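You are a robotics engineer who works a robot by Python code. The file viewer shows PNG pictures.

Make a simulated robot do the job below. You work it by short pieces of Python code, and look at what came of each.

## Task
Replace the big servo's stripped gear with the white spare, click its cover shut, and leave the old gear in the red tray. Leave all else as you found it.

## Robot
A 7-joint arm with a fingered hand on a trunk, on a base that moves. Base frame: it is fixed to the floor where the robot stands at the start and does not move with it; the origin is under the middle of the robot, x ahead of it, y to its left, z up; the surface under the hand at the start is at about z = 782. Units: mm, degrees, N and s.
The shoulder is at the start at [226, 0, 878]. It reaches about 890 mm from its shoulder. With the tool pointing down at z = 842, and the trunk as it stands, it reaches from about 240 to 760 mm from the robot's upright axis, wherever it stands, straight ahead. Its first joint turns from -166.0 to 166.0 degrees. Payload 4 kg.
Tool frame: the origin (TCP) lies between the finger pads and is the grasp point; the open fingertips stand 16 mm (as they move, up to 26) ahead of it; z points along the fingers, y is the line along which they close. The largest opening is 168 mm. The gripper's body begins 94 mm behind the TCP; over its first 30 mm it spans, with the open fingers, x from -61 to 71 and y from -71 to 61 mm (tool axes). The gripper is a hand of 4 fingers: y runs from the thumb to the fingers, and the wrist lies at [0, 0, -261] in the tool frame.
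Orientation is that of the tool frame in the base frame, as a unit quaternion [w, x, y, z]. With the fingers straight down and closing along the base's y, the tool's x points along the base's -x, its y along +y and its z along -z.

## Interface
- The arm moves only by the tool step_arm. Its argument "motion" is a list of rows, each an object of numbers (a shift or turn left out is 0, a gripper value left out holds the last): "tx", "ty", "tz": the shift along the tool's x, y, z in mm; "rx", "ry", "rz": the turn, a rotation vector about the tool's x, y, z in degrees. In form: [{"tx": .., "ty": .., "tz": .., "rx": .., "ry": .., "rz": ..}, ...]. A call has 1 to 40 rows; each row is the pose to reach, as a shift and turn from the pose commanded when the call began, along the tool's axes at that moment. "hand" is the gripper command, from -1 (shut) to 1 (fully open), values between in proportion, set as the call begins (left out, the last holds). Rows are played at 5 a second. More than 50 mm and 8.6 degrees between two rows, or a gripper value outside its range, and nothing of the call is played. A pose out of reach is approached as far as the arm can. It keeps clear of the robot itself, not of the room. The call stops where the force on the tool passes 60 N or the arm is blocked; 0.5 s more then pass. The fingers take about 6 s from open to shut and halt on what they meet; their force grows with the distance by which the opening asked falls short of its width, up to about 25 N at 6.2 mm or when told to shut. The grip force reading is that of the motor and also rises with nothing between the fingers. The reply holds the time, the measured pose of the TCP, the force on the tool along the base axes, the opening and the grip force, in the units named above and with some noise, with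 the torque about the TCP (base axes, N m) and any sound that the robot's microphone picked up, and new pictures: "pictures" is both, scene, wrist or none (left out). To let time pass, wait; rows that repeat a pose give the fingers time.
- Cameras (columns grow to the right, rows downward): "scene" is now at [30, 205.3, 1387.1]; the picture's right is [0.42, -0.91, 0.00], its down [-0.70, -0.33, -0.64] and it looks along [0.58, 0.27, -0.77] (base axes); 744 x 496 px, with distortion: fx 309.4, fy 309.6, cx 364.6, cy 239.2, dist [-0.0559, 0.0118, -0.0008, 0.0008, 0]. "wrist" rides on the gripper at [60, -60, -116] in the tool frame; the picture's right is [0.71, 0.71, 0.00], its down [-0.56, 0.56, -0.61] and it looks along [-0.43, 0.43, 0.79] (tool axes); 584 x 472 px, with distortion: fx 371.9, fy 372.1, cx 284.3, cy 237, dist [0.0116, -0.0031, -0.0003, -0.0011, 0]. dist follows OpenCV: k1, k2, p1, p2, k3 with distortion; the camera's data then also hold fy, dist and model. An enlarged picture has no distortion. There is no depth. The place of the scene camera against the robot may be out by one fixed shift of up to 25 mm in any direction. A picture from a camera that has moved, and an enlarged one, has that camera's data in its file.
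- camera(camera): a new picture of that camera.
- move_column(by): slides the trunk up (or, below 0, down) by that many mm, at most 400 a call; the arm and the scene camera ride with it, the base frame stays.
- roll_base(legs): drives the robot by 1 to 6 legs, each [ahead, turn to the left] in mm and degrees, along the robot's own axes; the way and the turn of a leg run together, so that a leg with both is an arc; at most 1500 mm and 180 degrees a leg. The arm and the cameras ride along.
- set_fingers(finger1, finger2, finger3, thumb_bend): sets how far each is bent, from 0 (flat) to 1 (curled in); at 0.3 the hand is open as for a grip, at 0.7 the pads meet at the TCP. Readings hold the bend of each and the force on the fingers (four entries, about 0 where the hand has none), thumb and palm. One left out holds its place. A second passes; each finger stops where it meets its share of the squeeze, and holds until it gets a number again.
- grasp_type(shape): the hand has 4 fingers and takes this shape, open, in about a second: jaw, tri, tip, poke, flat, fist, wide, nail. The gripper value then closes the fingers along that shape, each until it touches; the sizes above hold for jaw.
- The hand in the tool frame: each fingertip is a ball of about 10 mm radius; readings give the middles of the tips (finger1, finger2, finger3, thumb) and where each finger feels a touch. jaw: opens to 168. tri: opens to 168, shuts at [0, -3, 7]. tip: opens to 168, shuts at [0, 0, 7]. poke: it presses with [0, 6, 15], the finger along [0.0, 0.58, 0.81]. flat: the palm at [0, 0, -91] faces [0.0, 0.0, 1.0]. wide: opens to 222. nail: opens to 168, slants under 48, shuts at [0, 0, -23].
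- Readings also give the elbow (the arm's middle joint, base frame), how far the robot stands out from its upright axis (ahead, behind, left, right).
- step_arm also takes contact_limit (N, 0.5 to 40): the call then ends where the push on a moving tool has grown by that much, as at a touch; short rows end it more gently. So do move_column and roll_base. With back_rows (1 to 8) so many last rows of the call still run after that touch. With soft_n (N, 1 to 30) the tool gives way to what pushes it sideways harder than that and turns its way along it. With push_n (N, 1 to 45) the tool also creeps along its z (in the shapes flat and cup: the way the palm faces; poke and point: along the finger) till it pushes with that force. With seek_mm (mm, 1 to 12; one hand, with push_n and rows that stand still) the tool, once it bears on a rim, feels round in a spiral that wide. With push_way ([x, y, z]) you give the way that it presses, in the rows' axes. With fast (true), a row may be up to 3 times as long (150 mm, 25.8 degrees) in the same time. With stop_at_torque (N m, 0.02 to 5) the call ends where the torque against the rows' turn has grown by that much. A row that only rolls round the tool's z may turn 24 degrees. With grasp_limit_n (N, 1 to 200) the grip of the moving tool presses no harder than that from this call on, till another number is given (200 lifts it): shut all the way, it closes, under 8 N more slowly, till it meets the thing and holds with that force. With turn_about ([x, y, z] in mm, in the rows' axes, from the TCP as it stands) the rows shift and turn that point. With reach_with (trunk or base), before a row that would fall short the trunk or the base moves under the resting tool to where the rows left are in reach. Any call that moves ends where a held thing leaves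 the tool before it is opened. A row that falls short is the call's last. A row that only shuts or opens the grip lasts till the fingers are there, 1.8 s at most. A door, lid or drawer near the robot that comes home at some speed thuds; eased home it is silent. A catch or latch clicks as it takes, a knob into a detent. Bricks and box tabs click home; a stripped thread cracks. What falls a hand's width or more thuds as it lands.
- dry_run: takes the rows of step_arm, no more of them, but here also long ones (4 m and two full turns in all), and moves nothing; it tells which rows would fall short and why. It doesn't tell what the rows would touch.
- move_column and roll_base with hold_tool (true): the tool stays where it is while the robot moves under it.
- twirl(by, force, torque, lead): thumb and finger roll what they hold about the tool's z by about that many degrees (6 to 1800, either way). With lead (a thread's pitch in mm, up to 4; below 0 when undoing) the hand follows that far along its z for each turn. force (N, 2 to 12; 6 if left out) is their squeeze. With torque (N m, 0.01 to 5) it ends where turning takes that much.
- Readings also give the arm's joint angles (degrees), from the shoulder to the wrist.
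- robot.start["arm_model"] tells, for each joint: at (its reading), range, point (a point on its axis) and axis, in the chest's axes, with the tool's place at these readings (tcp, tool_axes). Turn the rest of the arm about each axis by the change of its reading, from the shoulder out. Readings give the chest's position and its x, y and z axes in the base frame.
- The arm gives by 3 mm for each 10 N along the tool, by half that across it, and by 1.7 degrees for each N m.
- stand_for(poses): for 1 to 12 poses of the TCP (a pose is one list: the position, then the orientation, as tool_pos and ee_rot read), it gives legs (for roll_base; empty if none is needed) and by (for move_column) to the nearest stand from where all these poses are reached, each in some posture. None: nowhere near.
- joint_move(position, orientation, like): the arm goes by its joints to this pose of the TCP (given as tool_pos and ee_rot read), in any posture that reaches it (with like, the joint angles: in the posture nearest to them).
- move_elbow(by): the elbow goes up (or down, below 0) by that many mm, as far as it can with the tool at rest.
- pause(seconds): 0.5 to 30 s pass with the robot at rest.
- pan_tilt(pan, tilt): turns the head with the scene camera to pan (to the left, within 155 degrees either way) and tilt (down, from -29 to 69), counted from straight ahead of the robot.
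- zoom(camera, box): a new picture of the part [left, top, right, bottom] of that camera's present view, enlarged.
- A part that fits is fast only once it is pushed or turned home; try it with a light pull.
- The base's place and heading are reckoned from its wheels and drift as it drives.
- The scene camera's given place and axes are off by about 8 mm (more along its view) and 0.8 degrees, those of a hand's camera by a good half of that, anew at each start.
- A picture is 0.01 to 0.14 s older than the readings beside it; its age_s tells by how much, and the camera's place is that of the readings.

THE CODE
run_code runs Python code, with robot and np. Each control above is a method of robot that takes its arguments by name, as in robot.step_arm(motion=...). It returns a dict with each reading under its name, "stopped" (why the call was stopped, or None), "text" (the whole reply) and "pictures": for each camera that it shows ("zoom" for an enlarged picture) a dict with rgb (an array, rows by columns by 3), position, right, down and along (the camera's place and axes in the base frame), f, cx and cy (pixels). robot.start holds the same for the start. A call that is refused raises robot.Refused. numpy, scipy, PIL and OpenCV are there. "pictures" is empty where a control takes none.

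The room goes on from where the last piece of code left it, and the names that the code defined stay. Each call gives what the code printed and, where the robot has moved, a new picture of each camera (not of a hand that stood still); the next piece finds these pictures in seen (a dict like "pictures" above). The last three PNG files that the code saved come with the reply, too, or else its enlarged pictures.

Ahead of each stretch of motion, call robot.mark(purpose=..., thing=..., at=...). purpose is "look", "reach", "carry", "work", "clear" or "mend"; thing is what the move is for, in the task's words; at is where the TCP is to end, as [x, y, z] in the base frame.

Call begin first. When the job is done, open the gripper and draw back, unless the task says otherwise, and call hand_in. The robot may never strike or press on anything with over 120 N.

Request:
begin()

```text
The code runs in /workdir/runs/start0.
time_s: 0.0
tool_pos: [442.3, 114.7, 995.1]
ee_rot: [0.0, -0.001, 1.0, 0.0]
contact_force: [-1.2, -0.5, 0.0]
moment: [0.01, 0.03, 0.01]
grip_width: 167.8
grasp_force: 0.0
shape: jaw
bend: [0.3, 0.3, 0.3, 0.3]
finger forces: [0.1, 0.0, 0.0, 0.0, 0.0, 0.1]
fingertips: [[92.6, -0.4, 7.8], [0.0, 93.1, 7.2], [-92.5, -0.3, 7.1], [0.7, -93.4, 6.9]]
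joint angles: [0.0, -17.8, -14.8, 104.8, -35.1, 90.0, -37.1]
elbow: [194.4, -11.8, 1217.5]
trunk travel left (down, up): [-442.0, 148.0]
robot x, y, heading: [-3.3, -0.7, -0.1]
stands out: [547.0, 255.0, 267.0, 267.0]
chest position: [0.6, -0.2, 957.9]
chest axes: [[1.0, 0.0, 0.0], [0.0, 1.0, -0.0001], [0.0, 0.0001, 1.0]]
head pan, tilt: [25.1, 50.3]
at 0 s; pictures: scene, wrist
```

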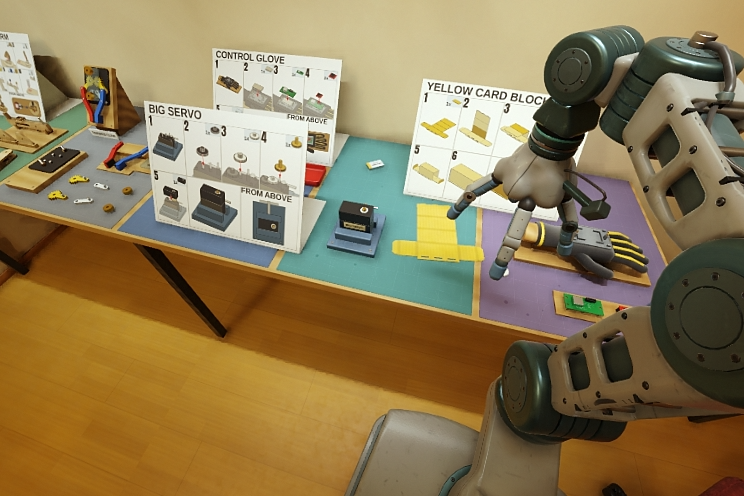

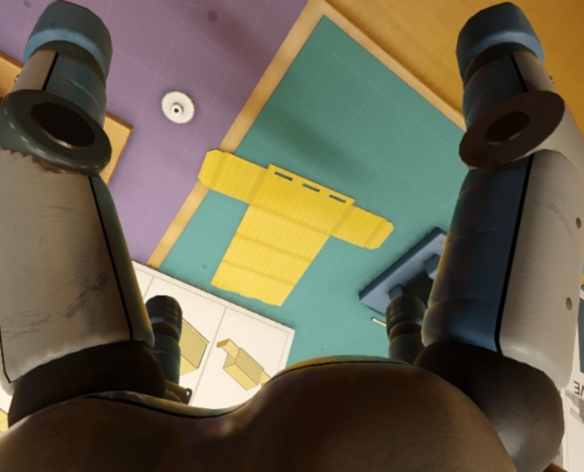

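```python
from PIL import Image
import json
def save(p,name): Image.fromarray(p['rgb']).save(name)
print(robot.start.keys())
print(robot.start['arm_model'])
for k,v in robot.start['pictures'].items():
    print(k,{a:b for a,b in v.items() if a!='rgb'})
z=robot.zoom(camera='scene',box=[135,90,325,260]); print(z['text']); save(z['pictures']['zoom'],'a.png')
z1=robot.zoom(camera='scene',box=[300,180,420,270]); save(z1['pictures']['zoom'],'b.png')
z=robot.zoom(camera='scene',box=[200,40,420,200]); save(z['pictures']['zoom'],'c.png')
print({a:b for a,b in z1['pictures']['zoom'].items() if a!='rgb'})
```

```text
dict_keys(['stopped', 'text', 'time_s', 'tool_pos', 'ee_rot', 'contact_force', 'moment', 'grip_width', 'grasp_force', 'shape', 'bend', 'finger forces', 'fingertips', 'joint angles', 'elbow', 'trunk travel left (down, up)', 'robot x, y, heading', 'stands out', 'chest position', 'chest axes', 'head pan, tilt', 'pictures', 'arm_model'])
{'at': [0.05, -17.8, -14.83, 104.82, -35.09, 90.0, -37.14], 'range': [[-164.0, 164.0], [-135.0, 135.0], [-84.0, 118.0], [2.0, 147.0], [-84.0, 84.0], [-115.0, 115.0], [-172.0, 172.0]], 'point': [[60.0, -0.1, -159.7], [226.0, -0.2, -79.7], [226.0, -0.2, 0.1], [195.2, -10.1, 262.8], [396.6, 54.4, 298.8], [441.8, 114.1, 298.8], [441.8, 114.1, 228.8]], 'axis': [[0.0, 0.0001, -1.0], [0.0, 0.0001, -1.0], [-0.305, 0.9524, 0.0001], [-0.305, 0.9524, 0.0001], [0.0, 0.0001, -1.0], [-0.7971, 0.6039, 0.0], [0.0001, 0.0001, -1.0]], 'slides': [False, False, False, False, False, False, False], 'tcp': [441.9, 114.1, 38.0], 'tool_axes': [[-1.0, 0.0002, -0.0001], [0.0002, 1.0, 0.0001], [0.0001, 0.0001, -1.0]]}
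scene {'position': array([  30. ,  205.3, 1387.1]), 'right': array([ 4.239e-01, -9.057e-01,  1.000e-04]), 'down': array([-0.6965, -0.326 , -0.6392]), 'along': array([ 0.579 ,  0.2709, -0.7691]), 'f': 309.4, 'cx': 364.6, 'cy': 239.2, 'fy': 309.6, 'dist': array([-0.0559,  0.0118, -0.0008,  0.0008,  0.    ]), 'model': 'radial', 'age_s': 0.047}
wrist {'position': array([ 382.6,   54.2, 1110.5]), 'right': array([-7.079e-01,  7.063e-01, -2.000e-04]), 'down': array([0.5569, 0.5583, 0.6149]), 'along': array([ 0.4344,  0.4351, -0.7886]), 'f': 371.9, 'cx': 284.3, 'cy': 237.0, 'fy': 372.1, 'dist': array([ 0.0116, -0.0031, -0.0003, -0.0011,  0.    ]), 'model': 'radial', 'age_s': 0.022}
2.83 times; it has an f, cx and cy of its own
{'position': array([  30. ,  205.3, 1387.1]), 'right': array([ 4.239e-01, -9.057e-01,  1.000e-04]), 'down': array([-0.6965, -0.326 , -0.6392]), 'along': array([ 0.579 ,  0.2709, -0.7691]), 'f': 1714.2, 'cx': 398.0, 'cy': 328.9, 'age_s': 0.047}
at 0 s; pictures: a.png, b.png, c.png
```

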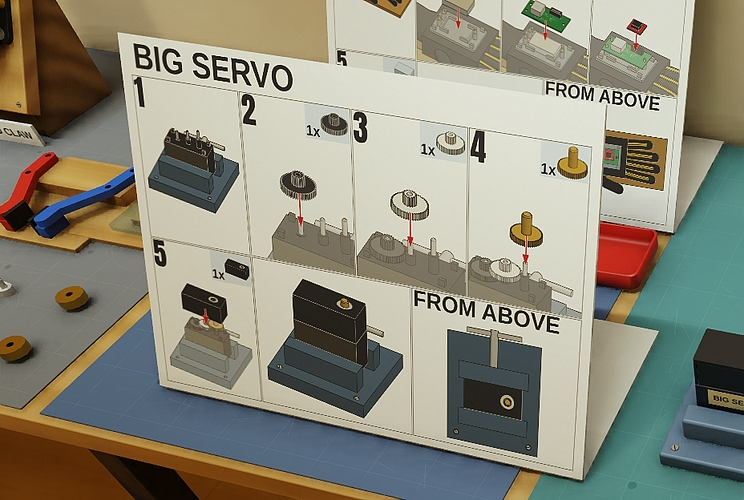

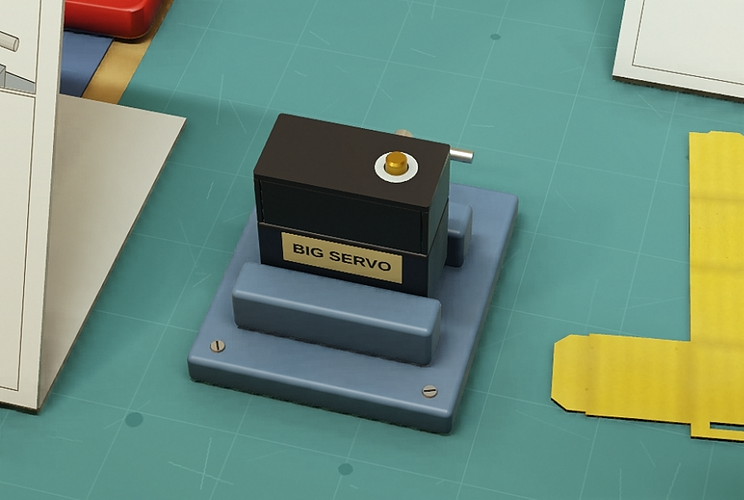

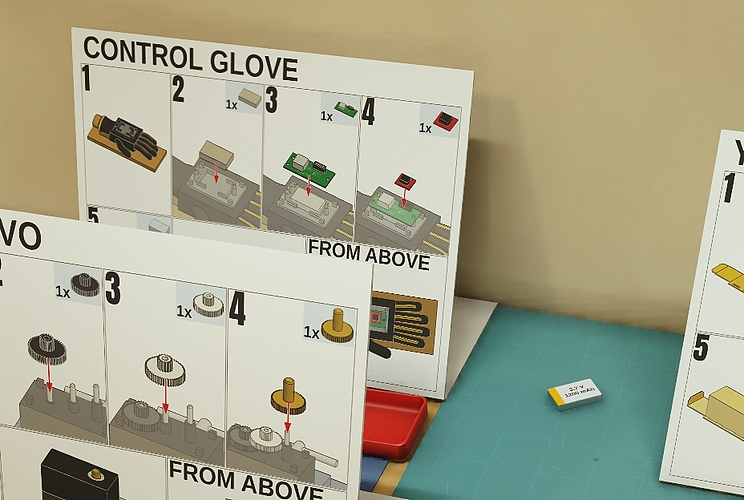

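```python
z=robot.zoom(camera='scene',box=[145,115,235,195]); save(z['pictures']['zoom'],'a.png')
z=robot.zoom(camera='scene',box=[215,122,305,202]); save(z['pictures']['zoom'],'b.png')
z=robot.zoom(camera='scene',box=[145,165,295,255]); save(z['pictures']['zoom'],'c.png')
```

```text
at 0 s; pictures: a.png, b.png, c.png
```

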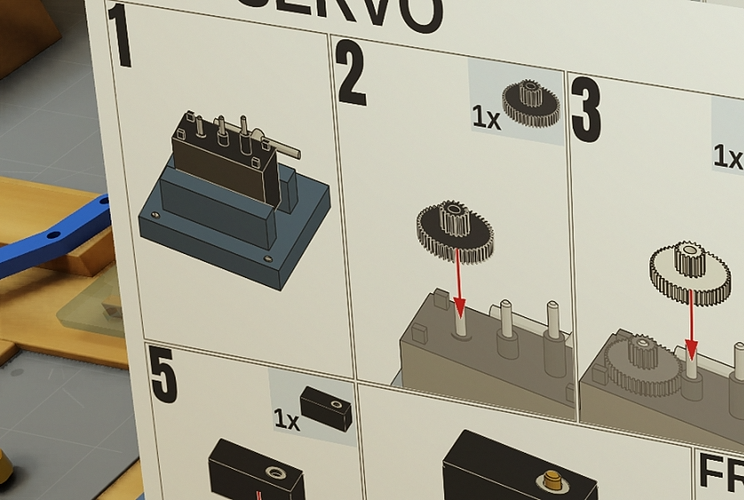

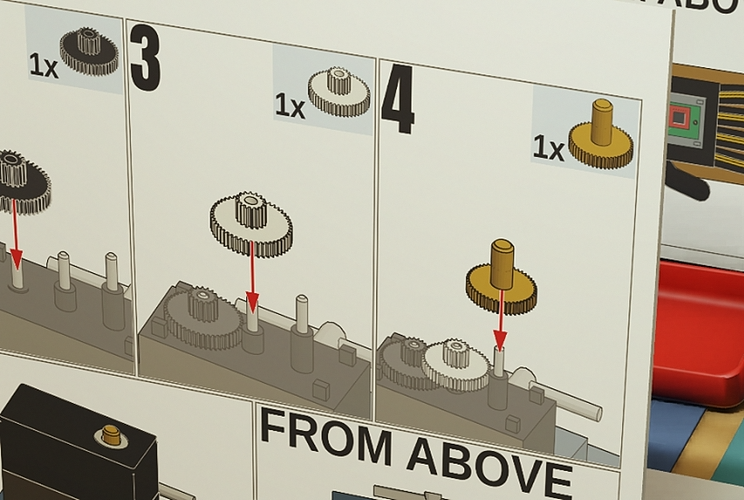

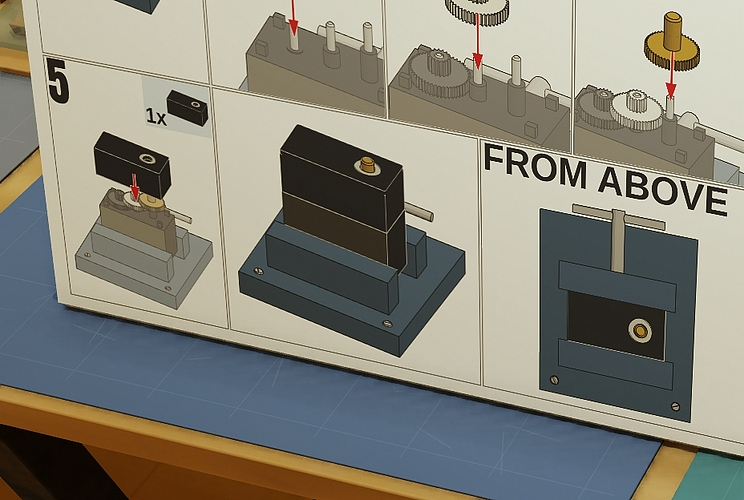

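```python
zw=robot.zoom(camera='wrist',box=[130,68,226,146]); save(zw['pictures']['zoom'],'a.png')
zs=robot.zoom(camera='scene',box=[450,230,570,310]); save(zs['pictures']['zoom'],'b.png')
zw2=robot.zoom(camera='wrist',box=[330,210,490,340]); save(zw2['pictures']['zoom'],'c.png')
for q in (zw,zs,zw2): print({a:b for a,b in q['pictures']['zoom'].items() if a!='rgb'})
```

```text
{'position': array([ 382.6,   54.2, 1110.5]), 'right': array([-7.079e-01,  7.063e-01, -2.000e-04]), 'down': array([0.5569, 0.5583, 0.6149]), 'along': array([ 0.4344,  0.4351, -0.7886]), 'f': 2271.8, 'cx': 938.3, 'cy': 1028.4, 'age_s': 0.022}
{'position': array([  30. ,  205.3, 1387.1]), 'right': array([ 4.239e-01, -9.057e-01,  1.000e-04]), 'down': array([-0.6965, -0.326 , -0.6392]), 'along': array([ 0.579 ,  0.2709, -0.7691]), 'f': 1843.3, 'cx': -510.9, 'cy': 61.1, 'age_s': 0.047}
{'position': array([ 382.6,   54.2, 1110.5]), 'right': array([-7.079e-01,  7.063e-01, -2.000e-04]), 'down': array([0.5569, 0.5583, 0.6149]), 'along': array([ 0.4344,  0.4351, -0.7886]), 'f': 1359.6, 'cx': -167.1, 'cy': 98.7, 'age_s': 0.022}
at 0 s; pictures: a.png, b.png, c.png
```

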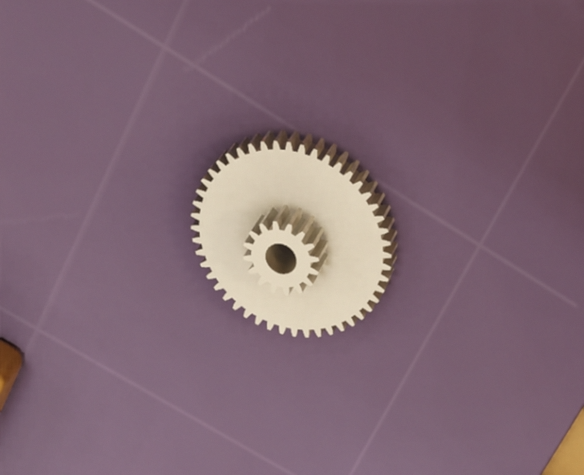

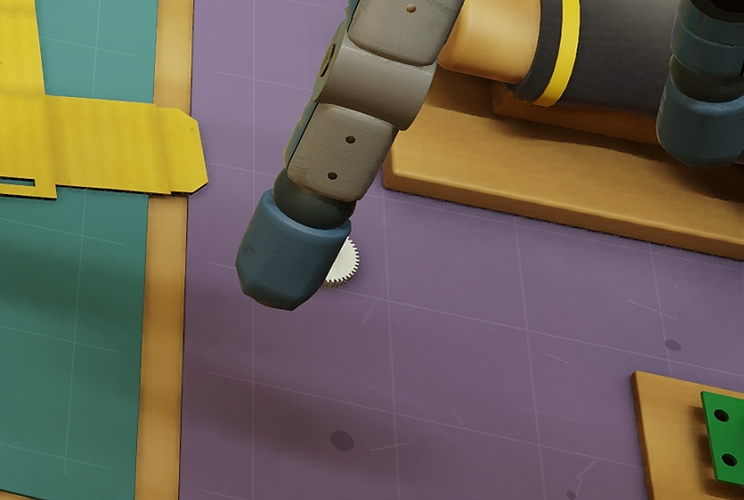

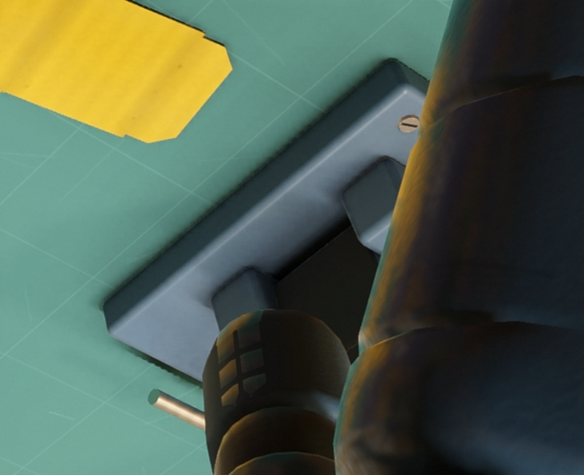

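```python
import cv2
from scipy.spatial.transform import Rotation as Rot
np.set_printoptions(precision=2,suppress=True)
def ray(p,u,v):
    if 'dist' in p and p.get('dist') is not None:
        K=np.array([[p['f'],0,p['cx']],[0,p.get('fy',p['f']),p['cy']],[0,0,1]])
        x,y=cv2.undistortPoints(np.array([[[u,v]]],float),K,np.array(p['dist'],float))[0,0]
    else:
        x,y=(u-p['cx'])/p['f'],(v-p['cy'])/p['f']
    d=np.array(p['along'])+x*np.array(p['right'])+y*np.array(p['down'])
    return np.array(p['position'],float),d/np.linalg.norm(d)
def onz(p,u,v,z):
    o,d=ray(p,u,v); return o+d*(z-o[2])/d[2]
def tri(*obs):
    A=np.zeros((3,3));b=np.zeros(3);R=[]
    for p,u,v in obs:
        o,d=ray(p,u,v);M=np.eye(3)-np.outer(d,d);A+=M;b+=M@o;R.append((o,M))
    X=np.linalg.solve(A,b)
    return X,[round(float(np.linalg.norm(M@(X-o))),2) for o,M in R]
def proj(p,X):
    X=np.atleast_2d(X)-np.array(p['position']); c=np.stack([X@p['right'],X@p['down'],X@p['along']],1)
    if 'dist' in p:
        K=np.array([[p['f'],0,p['cx']],[0,p.get('fy',p['f']),p['cy']],[0,0,1]])
        return cv2.projectPoints(c,np.zeros(3),np.zeros(3),K,np.array(p['dist'],float))[0][:,0]
    return np.stack([p['cx']+p['f']*c[:,0]/c[:,2],p['cy']+p['f']*c[:,1]/c[:,2]],1)
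S0=robot.start['pictures']['scene'];W0=robot.start['pictures']['wrist']
Z1=z1['pictures']['zoom'];ZW=zw['pictures']['zoom'];ZS=zs['pictures']['zoom'];ZW2=zw2['pictures']['zoom']
print('screw',tri((Z1,430,391),(ZW2,409,124)))
print('rod end',tri((Z1,472,157),(ZW2,154,397)))
print('card corner',tri((Z1,553,343),(ZW2,176,138)),onz(Z1,553,343,783),onz(ZW2,176,138,783))
print('card corner',tri((Z1,552,399),(ZW2,232,70)),onz(Z1,552,399,783),onz(ZW2,232,70,783))
print('spare',onz(ZW,291,239,787),onz(ZW,281,259,795), onz(ZS,359,262,787))
for n,(u,v) in dict(bl=(189,380),br=(451,434)).items(): print(n,onz(Z1,u,v,782))
for z in (850,860,870):
    print(z,[onz(Z1,u,v,z) for u,v in [(254,173),(431,207),(450,144),(280,114),(396,167)]])
print('tray',onz(S0,325,168,800),onz(S0,319,184,800),onz(S0,316,187,782))
print('card bottom',onz(S0,155,220,782),onz(S0,299,253,782),onz(S0,326,201,782))
print('glove card',onz(S0,332,166,782),onz(S0,349,135,782))
print('yellow card',onz(S0,403,194,782),onz(S0,558,221,782))
print('battery',onz(S0,375,164,785))
print('table edge',onz(S0,275,274,782),onz(S0,478,322,782))
for z in (950,970,990,1000): print(z,onz(S0,308,121,z),onz(S0,342,60,z),onz(S0,423,79,z))
```

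```text
screw (array([452.26, 385.03, 776.56]), [10.1, 10.1])
rod end (array([586.85, 425.55, 785.07]), [9.84, 9.84])
card corner (array([514.54, 350.12, 759.83]), [9.78, 9.78]) [507.13 350.66 783.  ] [498.1  321.63 783.  ]
card corner (array([483.4 , 337.93, 761.35]), [9.25, 9.25]) [477.13 339.15 783.  ] [470.37 311.84 783.  ]
spare [525.46  67.07 787.  ] [525.22  67.39 795.  ] [533.09  67.89 787.  ]
bl [418.9  490.59 782.  ]
br [441.29 372.17 782.  ]
850 [array([488.35, 489.82, 850.  ]), array([502.56, 410.63, 850.  ]), array([541.66, 419.01, 850.  ]), array([526.69, 496.95, 850.  ]), array([518.26, 434.73, 850.  ])]
860 [array([479.82, 484.53, 860.  ]), array([493.76, 406.81, 860.  ]), array([532.13, 415.03, 860.  ]), array([517.44, 491.52, 860.  ]), array([509.17, 430.46, 860.  ])]
870 [array([471.28, 479.23, 870.  ]), array([484.96, 402.99, 870.  ]), array([522.61, 411.05, 870.  ]), array([508.19, 486.09, 870.  ]), array([500.08, 426.19, 870.  ])]
tray [677.21 642.15 800.  ] [604.55 620.49 800.  ] [606.63 634.36 782.  ]
card bottom [302.51 970.42 782.  ] [377.16 545.85 782.  ] [566.67 577.41 782.  ]
glove card [715.35 640.44 782.  ] [898.33 673.03 782.  ]
yellow card [686.93 389.79 782.  ] [767.4  -32.24 782.  ]
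battery [778.82 519.21 785.  ]
table edge [300.85 563.38 782.  ] [381.71 107.13 782.  ]
950 [672.9  676.74 950.  ] [1095.53  795.61  950.  ] [1064.66  476.34  950.  ]
970 [643.48 655.17 970.  ] [1046.78  768.6   970.  ] [1017.32  463.94  970.  ]
990 [614.07 633.6  990.  ] [998.02 741.59 990.  ] [969.98 451.54 990.  ]
1000 [ 599.36  622.81 1000.  ] [ 973.65  728.08 1000.  ] [ 946.31  445.33 1000.  ]
at 0 s; pictures: none, as the robot has not moved
```

```python
z=robot.zoom(camera='scene',box=[500,340,744,496]); save(z['pictures']['zoom'],'a.png')
z=robot.zoom(camera='scene',box=[280,105,400,205]); save(z['pictures']['zoom'],'b.png'); ZT0=z['pictures']['zoom']
print(onz(S0,612,490,0),onz(S0,725,485,0),onz(S0,725,485,200),onz(S0,220,337,0),onz(S0,700,420,0), onz(S0,390,412,300),onz(S0,470,425,300))
def Rdown(yaw):  # yaw: direction of the tool's y in the base, degrees from +x
    a=np.radians(yaw); y=np.array([np.cos(a),np.sin(a),0]); z=np.array([0,0,-1.]); return np.stack([np.cross(y,z),y,z],1)
def quat(R):
    q=Rot.from_matrix(R).as_quat(); return [float(q[3]),float(q[0]),float(q[1]),float(q[2])]
def Rq(q): return Rot.from_quat([q[1],q[2],q[3],q[0]]).as_matrix()
U=np.array([np.cos(np.radians(10.3)),np.sin(np.radians(10.3)),0]);V=np.array([-U[1],U[0],0]);Zv=np.array([0,0,1.])
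for tilt in (0,15,25,35):
    Rt=Rot.from_rotvec(U*np.radians(tilt)).as_matrix()@Rdown(55)
    r=robot.stand_for(poses=[[500,425,850]+quat(Rdown(10)),[525,67,790]+quat(Rdown(10)),[628,640,800]+quat(Rt)])
    print(tilt,Rt[:,2],r['text'])
```

```text
[ 386.52 -610.76   -0.  ] [ 572.35 -992.28    0.  ] [ 494.15 -819.61  200.  ] [ 247.23 1055.15    0.  ] [ 782.91 -954.25    0.  ] [239.52 214.96 300.  ] [308.37 -24.87 300.  ]
0 [ 0.  0. -1.] legs: [[0.0, 76.0], [309.2, 0.0], [0.0, -76.0]]
by: 0.0
15 [-0.05  0.25 -0.97] legs: [[0.0, 71.6], [237.2, 0.0], [0.0, -71.6]]
by: 100.0
25 [-0.08  0.42 -0.91] legs: [[0.0, 71.6], [237.2, 0.0], [0.0, -71.6]]
by: 0.0
35 [-0.1   0.56 -0.82] legs: [[0.0, 63.4], [167.7, 0.0], [0.0, -63.4]]
by: 0.0
at 0 s; pictures: scene, wrist, a.png, b.png
```

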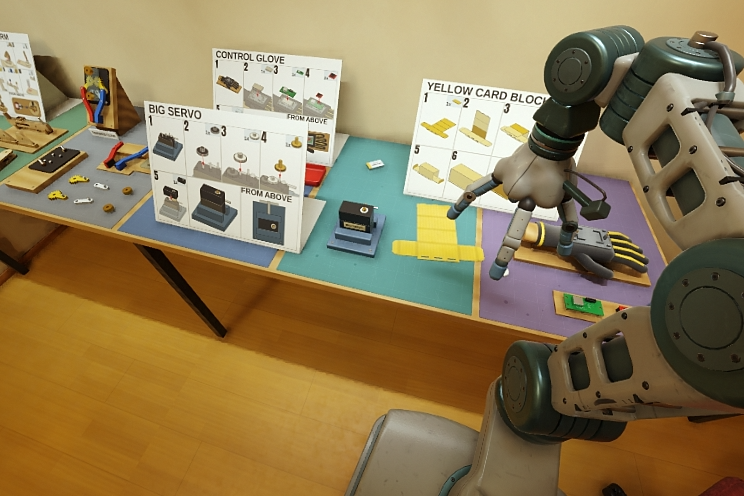

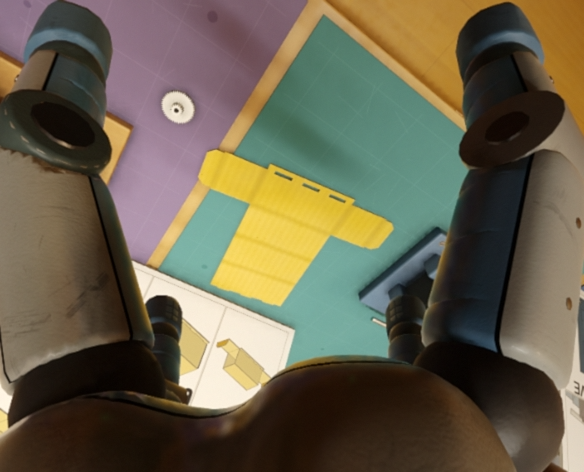

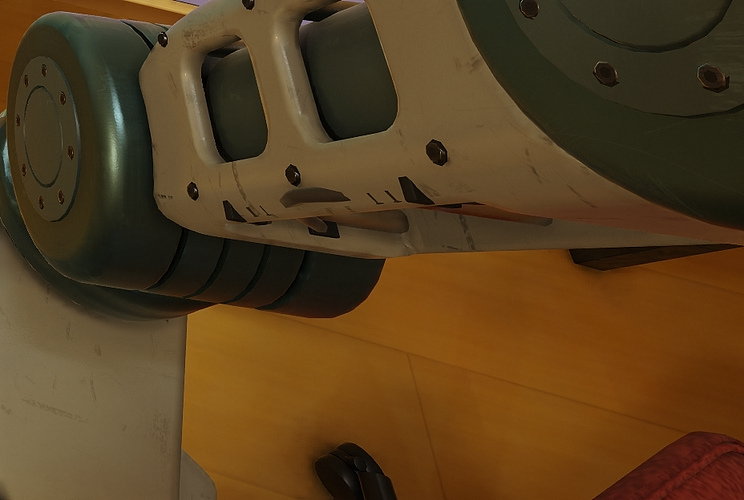

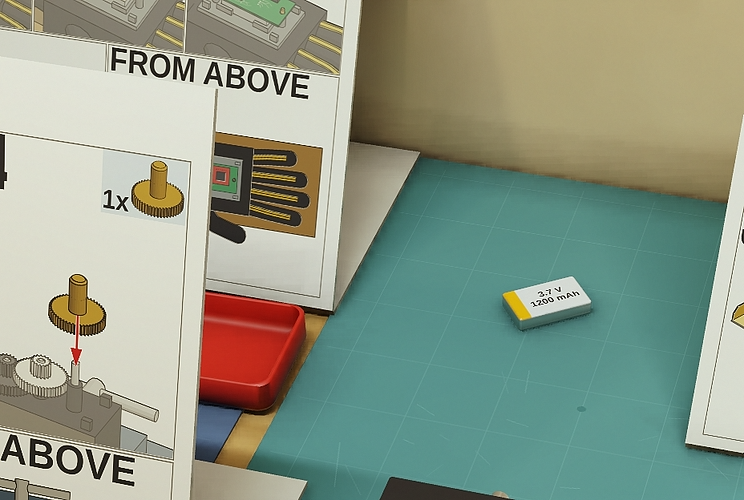

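```python
def onplane(p,u,v,P0,n):
    o,d=ray(p,u,v); return o+d*((P0-o)@n)/(d@n)
def uv(P): P=np.array(P); return np.array([P@U,P@V,P[2]])
br=onz(S0,299,253,782); bl=onz(S0,155,220,782)
print('servo card',uv(br),uv(bl),uv(onz(ZT0,306,481,782)),uv(onplane(ZT0,216,89,br,V)),uv(onplane(S0,144,101,bl,V)))
gb=onz(ZT0,333,313,782); print('glove card',uv(gb),uv(onz(ZT0,420,151,782)),uv(onplane(S0,342,60,gb,V)))
yb=onz(ZT0,686,446,782); print('yellow card',uv(yb),uv(onplane(S0,423,79,yb,V)),uv(onz(S0,558,221,782)))
for z in (800,805,810): print('tray',z,[uv(onz(ZT0,u,v,z)) for u,v in [(207,292),(305,306),(268,395),(201,386)]])
print(uv(onz(ZT0,262,413,782)),uv(onz(ZT0,201,403,782)))
print('servo',[uv(onz(Z1,u,v,860)) for u,v in [(254,173),(431,207),(450,144),(280,114),(396,167)]])
print('vice',uv(onz(Z1,189,380,782)),uv(onz(Z1,451,434,782)),[uv(onz(Z1,u,v,798)) for u,v in [(188,358),(452,410),(520,193)]])
AM=robot.start['arm_model']
def fk(q,chest=np.array([0,0,958.]),Rc=np.eye(3)):
    R=np.eye(3);t=np.zeros(3);pts=[]
    for i in range(7):
        a=np.array(AM['axis'][i]);a/=np.linalg.norm(a);p=np.array(AM['point'][i])
        pts.append(R@p+t)
        Ri=Rot.from_rotvec(a*np.radians(q[i]-AM['at'][i])).as_matrix()
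        t=R@(p-Ri@p)+t;R=R@Ri
    pts.append(R@np.array(AM['tcp'])+t)
    return np.array(pts)@Rc.T+chest, Rc@R@np.array(AM['tool_axes']).T
print(fk(AM['at']));print(fk([0]*7))
```

```text
servo card [468.68 469.62 782.  ] [471.15 900.69 782.  ] [660.48 466.11 782.  ] [ 628.01  469.62 1041.54] [ 627.59  900.69 1043.26]
glove card [812.79 501.22 782.  ] [1007.8   501.07  782.  ] [ 966.79  501.22 1045.97]
yellow card [745.85 259.68 782.  ] [ 889.62  259.68 1049.62] [ 749.27 -168.94  782.  ]
tray 800 [array([790.59, 576.  , 800.  ]), array([792.82, 511.37, 800.  ]), array([706.66, 504.18, 800.  ]), array([704.21, 545.45, 800.  ])]
tray 805 [array([784.42, 572.77, 805.  ]), array([786.63, 508.69, 805.  ]), array([701.21, 501.56, 805.  ]), array([698.78, 542.48, 805.  ])]
tray 810 [array([778.25, 569.54, 810.  ]), array([780.44, 506.01, 810.  ]), array([695.75, 498.94, 810.  ]), array([693.34, 539.51, 810.  ])]
[709.79 511.35 782.  ] [708.98 550.22 782.  ]
servo [array([558.72, 390.92, 860.  ]), array([558.54, 311.97, 860.  ]), array([597.77, 313.2 , 860.  ]), array([596.99, 391.08, 860.  ]), array([577.93, 332.48, 860.  ])]
vice [499.87 407.79 782.  ] [500.73 287.27 782.  ] [array([499.94, 406.7 , 798.  ]), array([501.76, 287.47, 798.  ]), array([636.3 , 286.62, 798.  ])]
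(array([[  60. ,   -0.1,  798.3],
       [ 226. ,   -0.2,  878.3],
       [ 226. ,   -0.2,  958.1],
       [ 195.2,  -10.1, 1220.8],
       [ 396.6,   54.4, 1256.8],
       [ 441.8,  114.1, 1256.8],
       [ 441.8,  114.1, 1186.8],
       [ 441.9,  114.1,  996. ]]), array([[-1.,  0.,  0.],
       [ 0.,  1.,  0.],
       [-0.,  0., -1.]]))
(array([[  60.  ,   -0.1 ,  798.3 ],
       [ 226.  ,   -0.06,  878.3 ],
       [ 226.  ,   -0.06,  958.1 ],
       [ 261.97,   -0.09, 1220.33],
       [ 226.02,   -0.11, 1431.81],
       [ 226.04,   -0.09, 1506.69],
       [ 226.05,   -0.09, 1576.69],
       [ 226.1 ,   -0.18, 1767.49]]), array([[-0., -1.,  0.],
       [ 1., -0., -0.],
       [ 0.,  0.,  1.]]))
at 0 s; pictures: none, as the robot has not moved
```

```python
LOG=[]
def show(r):
    global last
    last=r;LOG.append(r)
    print(r['text'])
    return r
robot.mark(purpose='reach',thing="big servo's cover",at=[500,425,850])
r=robot.move_column(by=80); print(r['stopped'],r['tool_pos'])
W1=robot.camera(camera='wrist')['pictures']['wrist'];S1=robot.camera(camera='scene')['pictures']['scene']
r=show(robot.roll_base(legs=[[170,30]]))
```

```text
None [442.6, 114.9, 1075.9]
time_s: 3.4
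tool_pos: [483.3, 363.9, 1075.8]
ee_rot: [-0.001, -0.261, 0.965, 0.0]
contact_force: [0.4, -0.6, 0.4]
moment: [-0.02, 0.02, 0.03]
grip_width: 167.8
grasp_force: 0.1
shape: jaw
bend: [0.3, 0.3, 0.3, 0.3]
finger forces: [0.1, 0.0, 0.0, 0.0, 0.1, 0.1]
fingertips: [[92.6, -0.4, 7.8], [0.0, 93.1, 7.2], [-92.5, -0.3, 7.1], [0.7, -93.4, 6.9]]
joint angles: [0.1, -18.0, -14.7, 104.7, -35.0, 90.1, -37.1]
elbow: [332.9, 131.7, 1301.8]
trunk travel left (down, up): [-522.0, 68.0]
robot x, y, heading: [160.3, 42.9, 30.4]
stands out: [547.0, 255.0, 267.0, 267.0]
chest position: [158.7, 42.2, 1038.4]
chest axes: [[0.8627, 0.5057, 0.0001], [-0.5057, 0.8627, 0.0001], [0.0, -0.0001, 1.0]]
head pan, tilt: [25.1, 50.3]
at 3 s; pictures: scene, wrist
```

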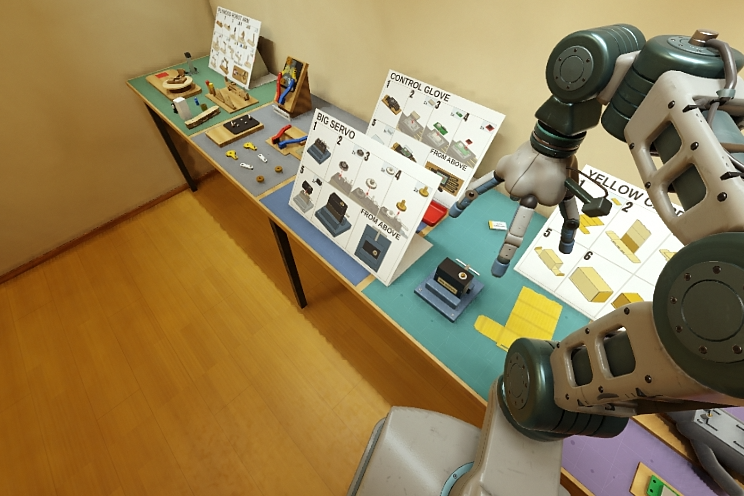

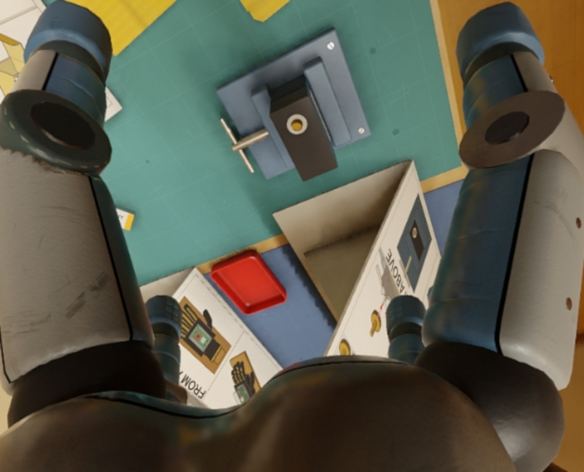

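```python
W2=seen['wrist'];S2=seen['scene']
def zoom(cam,box,name=None):
    r=robot.zoom(camera=cam,box=[float(b) for b in box]);p=r['pictures']['zoom']
    if name: save(p,name)
    return p
r=robot.camera(camera='wrist');print(r.keys(),r['text'])
A2=zoom('wrist',[200,20,400,190],'a.png')
B2=zoom('scene',[395,240,505,330],'b.png')
C2=zoom('wrist',[170,190,360,360],'c.png')
for p in (A2,B2,C2): print({a:b for a,b in p.items() if a!='rgb'},p['rgb'].shape)
```

```text
dict_keys(['stopped', 'text', 'taken', 'pictures']) taken
{'position': array([ 461.8,  281.6, 1190.8]), 'right': array([-0.97,  0.25, -0.  ]), 'down': array([0.2 , 0.76, 0.61]), 'along': array([ 0.16,  0.59, -0.79]), 'f': 1044.4, 'cx': 247.7, 'cy': 606.6, 'age_s': 0.042} (475, 584, 3)
{'position': array([  81.3,  233.4, 1467.2]), 'right': array([ 0.82, -0.57,  0.  ]), 'down': array([-0.44, -0.63, -0.64]), 'along': array([ 0.36,  0.53, -0.77]), 'f': 1692.3, 'cx': -101.0, 'cy': -4.5, 'age_s': 0.034} (500, 744, 3)
{'position': array([ 461.8,  281.6, 1190.8]), 'right': array([-0.97,  0.25, -0.  ]), 'down': array([0.2 , 0.76, 0.61]), 'along': array([ 0.16,  0.59, -0.79]), 'f': 1040.4, 'cx': 345.5, 'cy': 131.2, 'age_s': 0.042} (475, 584, 3)
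at 3 s; pictures: a.png, b.png, c.png
```

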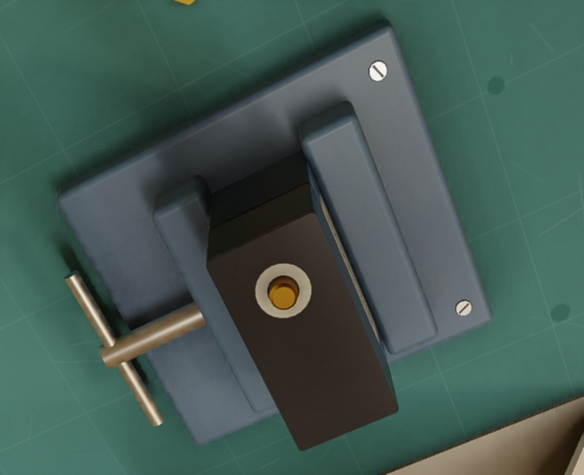

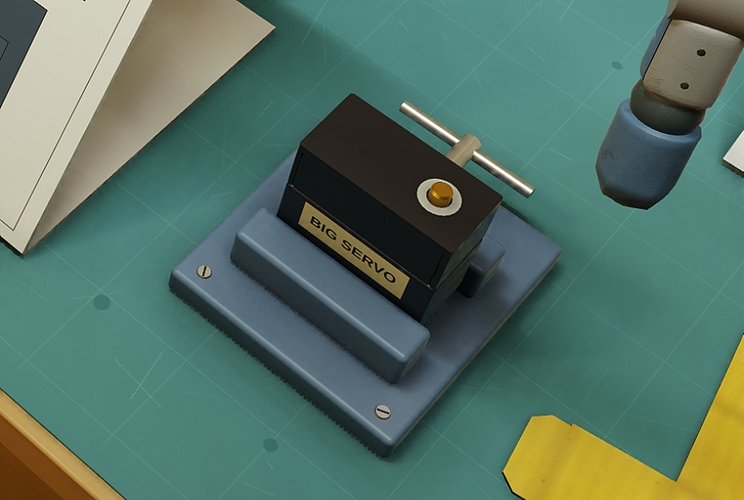

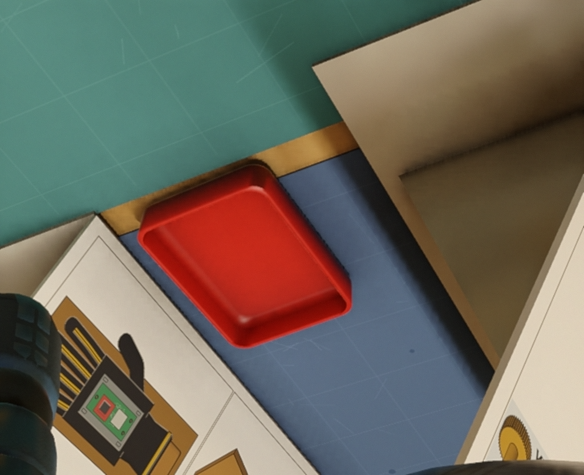

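```python
cw=[(398,410),(313,210),(207,264),(301,451),(283.5,291)]
cs=[(300,143),(452,252),(503,197),(353,93),(439,197)]
for z in (855,860,865):
    print(z,[uv(onz(A2,u,v,z)) for u,v in cw])
    print(z,[uv(onz(B2,u,v,z)) for u,v in cs])
print('spots',uv(onz(A2,496,86,783)),uv(onz(B2,270,445,783)),uv(onz(A2,560,312,783)),uv(onz(B2,101,302,783)))
print('screws',uv(onz(A2,378,71,798)),uv(onz(B2,382.5,411,798)),uv(onz(A2,464,308,798)),uv(onz(B2,204.5,271.5,798)))
print('tray',[uv(onz(C2,u,v,803)) for u,v in [(258,168),(134,234),(237,353),(357,307)]])
print('card',uv(onz(C2,313,67,784)),uv(onz(B2,275,28,784)),uv(onz(W2,413,160,784)),uv(onz(C2,97,213,784)))
Rt=Rq(last['ee_rot']);Pt=np.array(last['tool_pos'])
tips=np.array(last['fingertips'])@Rt.T+Pt
img=cv2.resize(W2['rgb'],None,fx=2,fy=2,interpolation=cv2.INTER_CUBIC)
img=(255*(img/255.)**0.6).astype(np.uint8)
for t in tips:
    u,v=proj(W2,t)[0]; d=(t-W2['position'])@W2['along']
    print(u,v,d)
    n=t-W2['position'];n/=np.linalg.norm(n);a=np.cross(n,[0,0,1]);a/=np.linalg.norm(a);b=np.cross(n,a)
    c=proj(W2,[t+10*(np.cos(k)*a+np.sin(k)*b) for k in np.linspace(0,6.28,40)])
    cv2.polylines(img,[np.int32(c*2)],True,(255,0,0),1)
Image.fromarray(img).save('a.png')
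print(Rt.T@(W2['position']-Pt),Rt.T@W2['right'],Rt.T@W2['down'],Rt.T@W2['along'])
```

```text
855 [array([529.49, 373.23, 855.  ]), array([529.85, 296.4 , 855.  ]), array([567.67, 297.65, 855.  ]), array([567.23, 373.85, 855.  ]), array([548.81, 316.37, 855.  ])]
855 [array([546.  , 392.28, 855.  ]), array([546.16, 314.25, 855.  ]), array([584.84, 314.13, 855.  ]), array([584.99, 391.9 , 855.  ]), array([565.42, 333.45, 855.  ])]
860 [array([529.12, 370.56, 860.  ]), array([529.48, 294.88, 860.  ]), array([566.73, 296.11, 860.  ]), array([566.3 , 371.18, 860.  ]), array([548.16, 314.55, 860.  ])]
860 [array([542.54, 390.84, 860.  ]), array([542.7 , 313.44, 860.  ]), array([581.06, 313.32, 860.  ]), array([581.21, 390.45, 860.  ]), array([561.79, 332.48, 860.  ])]
865 [array([528.75, 367.9 , 865.  ]), array([529.11, 293.36, 865.  ]), array([565.8 , 294.57, 865.  ]), array([565.37, 368.51, 865.  ]), array([547.5 , 312.74, 865.  ])]
865 [array([539.07, 389.39, 865.  ]), array([539.23, 312.63, 865.  ]), array([577.28, 312.51, 865.  ]), array([577.42, 389.01, 865.  ]), array([558.17, 331.51, 865.  ])]
spots [459.37 305.98 783.  ] [458.6  327.26 783.  ] [460.21 397.91 783.  ] [459.84 424.18 783.  ]
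screws [496.09 280.37 798.  ] [497.72 300.36 798.  ] [495.32 373.02 798.  ] [497.51 396.78 798.  ]
tray [array([680.47, 469.9 , 803.  ]), array([758.59, 481.95, 803.  ]), array([755.3 , 585.39, 803.  ]), array([677.94, 579.6 , 803.  ])]
card [636.32 439.43 784.  ] [644.6  465.34 784.  ] [450.44 440.4  784.  ] [780.57 474.82 784.  ]
509.1794615358943 30.344225677181726 108.63673936011207
414.37296546273853 324.12723037383194 188.9971884622157
155.09615809545494 323.15704651743704 188.77517570518552
56.59536574367738 27.170047295523773 107.69525168622098
[  60.28  -60.18 -114.92] [0.71 0.71 0.  ] [-0.56  0.56 -0.61] [-0.44  0.43  0.79]
at 3 s; pictures: a.png
```

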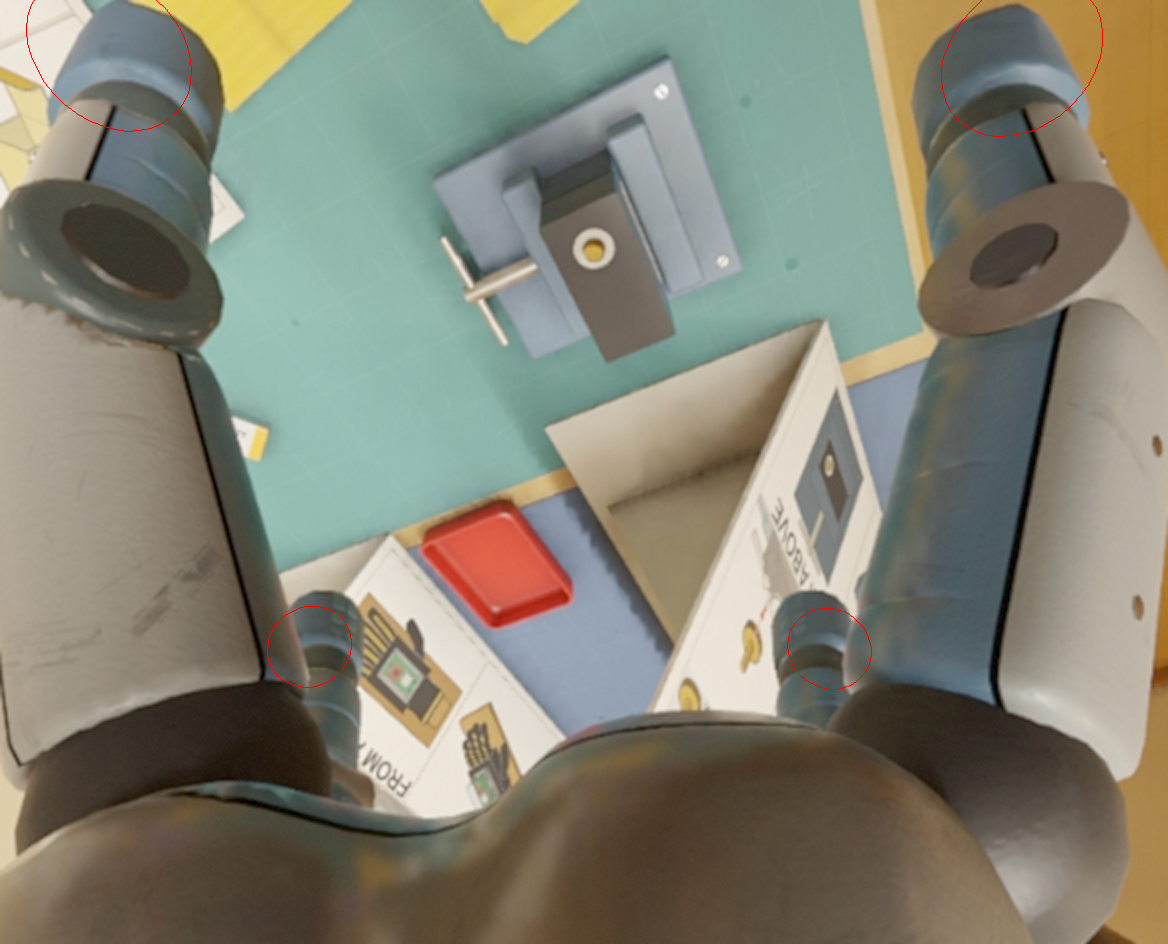

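```python
from scipy.spatial.transform import Slerp
from scipy.ndimage import gaussian_filter1d
def P(u,v,z): return u*U+v*V+z*Zv
CAM_T=np.array([60,-60,-115.3])
_r=np.array([1,1,0])/2**.5; _a=np.array([-0.4348,0.4348,0.7886]);_a/=np.linalg.norm(_a)
CAM_R=np.stack([_r,np.cross(_a,_r),_a],1)
def camR(p):
    M=np.stack([p['right'],p['down'],p['along']],1);a,_,b=np.linalg.svd(M);return a@b
def tool_of(p):
    R=camR(p)@CAM_R.T; return np.array(p['position'])-R@CAM_T,R
def now():
    return tool_of(robot.camera(camera='wrist')['pictures']['wrist'])
def plan(wps,step=30,rstep=6.5,blend=12,start=None):
    p0,R0=start if start is not None else now()
    ps=[p0]+[np.array(w[0],float) for w in wps];Rs=[R0]
    for w in wps: Rs.append(Rs[-1] if w[1] is None else w[1])
    L=[0]
    for i in range(len(wps)):
        st=wps[i][2] if len(wps[i])>2 else step
        L.append(L[-1]+max(np.linalg.norm(ps[i+1]-ps[i])/st,np.degrees(Rot.from_matrix(Rs[i].T@Rs[i+1]).magnitude())/rstep,1e-3))
    L=np.array(L);s=np.linspace(0,L[-1],600)
    X=np.stack([np.interp(s,L,np.array(ps)[:,k]) for k in range(3)],1)
    if len(wps)>1 and blend>0:
        sg=blend/step/(s[1]-s[0]);pad=min(int(4*sg)+1,599)
        Xp=np.vstack([2*X[0]-X[pad:0:-1],X,2*X[-1]-X[-2:-pad-2:-1]])
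        X=gaussian_filter1d(Xp,sg,axis=0)[pad:pad+600]
    n=int(np.ceil(L[-1]))+(2 if L[-1]>1.5 else 0)
    w=np.ones(n)
    if n>=4: w[0]=w[-1]=0.35;w[1]=w[-2]=0.75
    t=np.minimum(np.cumsum(w)/w.sum()*L[-1],L[-1])
    sl=Slerp(L,Rot.from_matrix(Rs));rows=[];poses=[]
    for ti in t:
        p=np.array([np.interp(ti,s,X[:,k]) for k in range(3)]);R=sl(ti).as_matrix()
        d=R0.T@(p-p0);rv=np.degrees(Rot.from_matrix(R0.T@R).as_rotvec())
        rows.append(dict(zip(['tx','ty','tz','rx','ry','rz'],[round(float(x),3) for x in list(d)+list(rv)])));poses.append((p,R))
    return rows,poses
def brief(r):
    global last
    last=r;LOG.append(r)
    p,R=now()
    print('t',r['time_s'],'stopped',r['stopped'],'| uvz cam',uv(p),'read',uv(r['tool_pos']),'yaw %.2f'%np.degrees(np.arctan2(R[1,1],R[0,1])),'z-axis',np.round(uv(R[:,2])*57.3,2)[:2])
    print(' F(uvz)',uv(r['contact_force']),'M',r['moment'],'w',r['grip_width'],'g',r['grasp_force'],'ff',r['finger forces'],'bend',r['bend'])
    print(' tips',r['fingertips'],'\n q',r['joint angles'],'elbow',uv(r['elbow']),'chest z',r['chest position'][2])
    known=('time_s','tool_pos','ee_rot','contact_force','moment','grip_width','grasp_force','shape','bend','finger forces','fingertips','joint angles','elbow','trunk travel','robot x','stands out','chest','head pan')
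    for l in r['text'].split('\n'):
        if not l.startswith(known): print(' >',l)
    return r
def go(wps,step=30,rstep=6.5,blend=12,**kw):
    rows,_=plan(wps,step,rstep,blend)
    return brief(robot.step_arm(motion=rows,**kw))
def hv(w): return 2*w/168-1
robot.mark(purpose='reach',thing="big servo's cover",at=list(P(549,336,860)))
r=go([(P(549,335,955),Rdown(190.6))],step=14,rstep=6,hand=hv(104))
A3=zoom('wrist',[0,0,584,472])
c=proj(A3,P(549,335,845))[0];print(c)
```

```text
t 6.6 stopped None | uvz cam [547.83 335.33 956.21] read [546.74 334.63 955.2 ] yaw -169.47 z-axis [ 0.04 -0.33]
 F(uvz) [ 0.8   0.47 -0.4 ] M [0.03, 0.03, 0.03] w 104.3 g 0.0 ff [0.0, 0.1, 0.0, 0.1, 0.0, 0.0] bend [0.45, 0.45, 0.45, 0.45]
 tips [[60.7, -0.8, 6.2], [-0.3, 60.7, 6.7], [-60.7, 0.2, 6.5], [0.1, -60.3, 7.3]] 
 q [-8.2, -23.0, -4.8, 119.4, 0.4, 65.7, -129.3] elbow [ 374.18  120.54 1303.9 ] chest z 1038.7
 > joints allow a turn about the tool's z of: [330.0, -50.0]
[282.   120.01]
at 7 s; pictures: scene, wrist, 030_zoom.png
```

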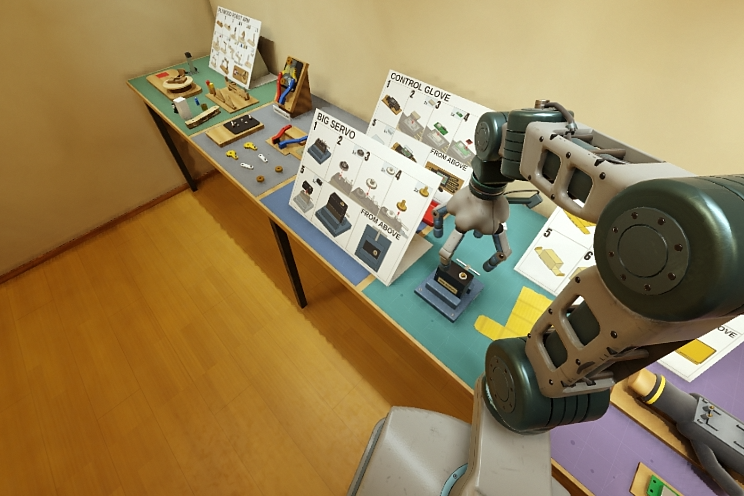

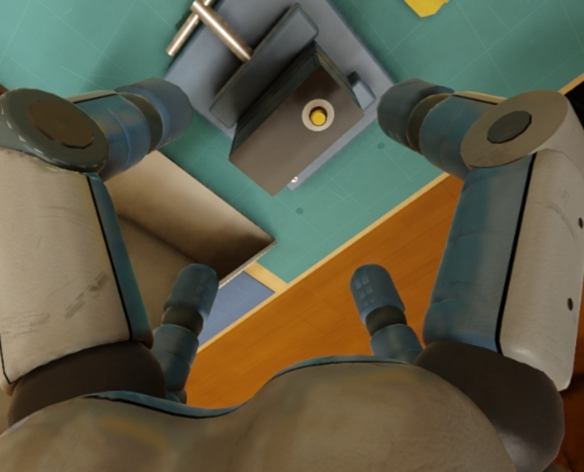

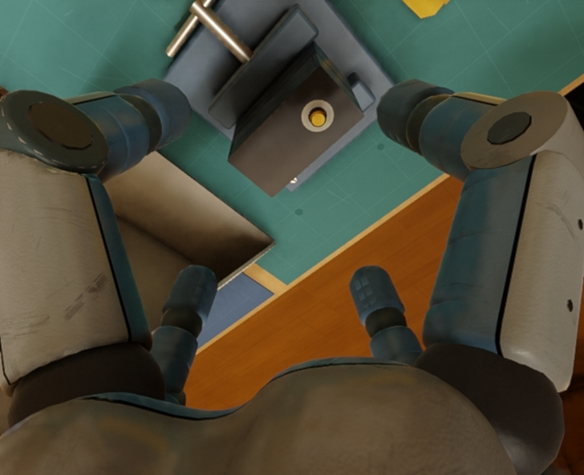

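```python
W3=seen['wrist'];S3=seen['scene']
def big(p,name,k=2,g=0.7,crop=None):
    im=p['rgb']
    if crop: im=im[crop[1]:crop[3],crop[0]:crop[2]]
    im=cv2.resize(im,None,fx=k,fy=k,interpolation=cv2.INTER_CUBIC)
    Image.fromarray((255*(im/255.)**g).astype(np.uint8)).save(name)
B3=zoom('wrist',[190,20,410,220]);big(B3,'a.png')
big(A2,'b.png')
C3=zoom('scene',[390,170,550,310],'c.png')
```

```text
at 7 s; pictures: a.png, b.png, c.png
```

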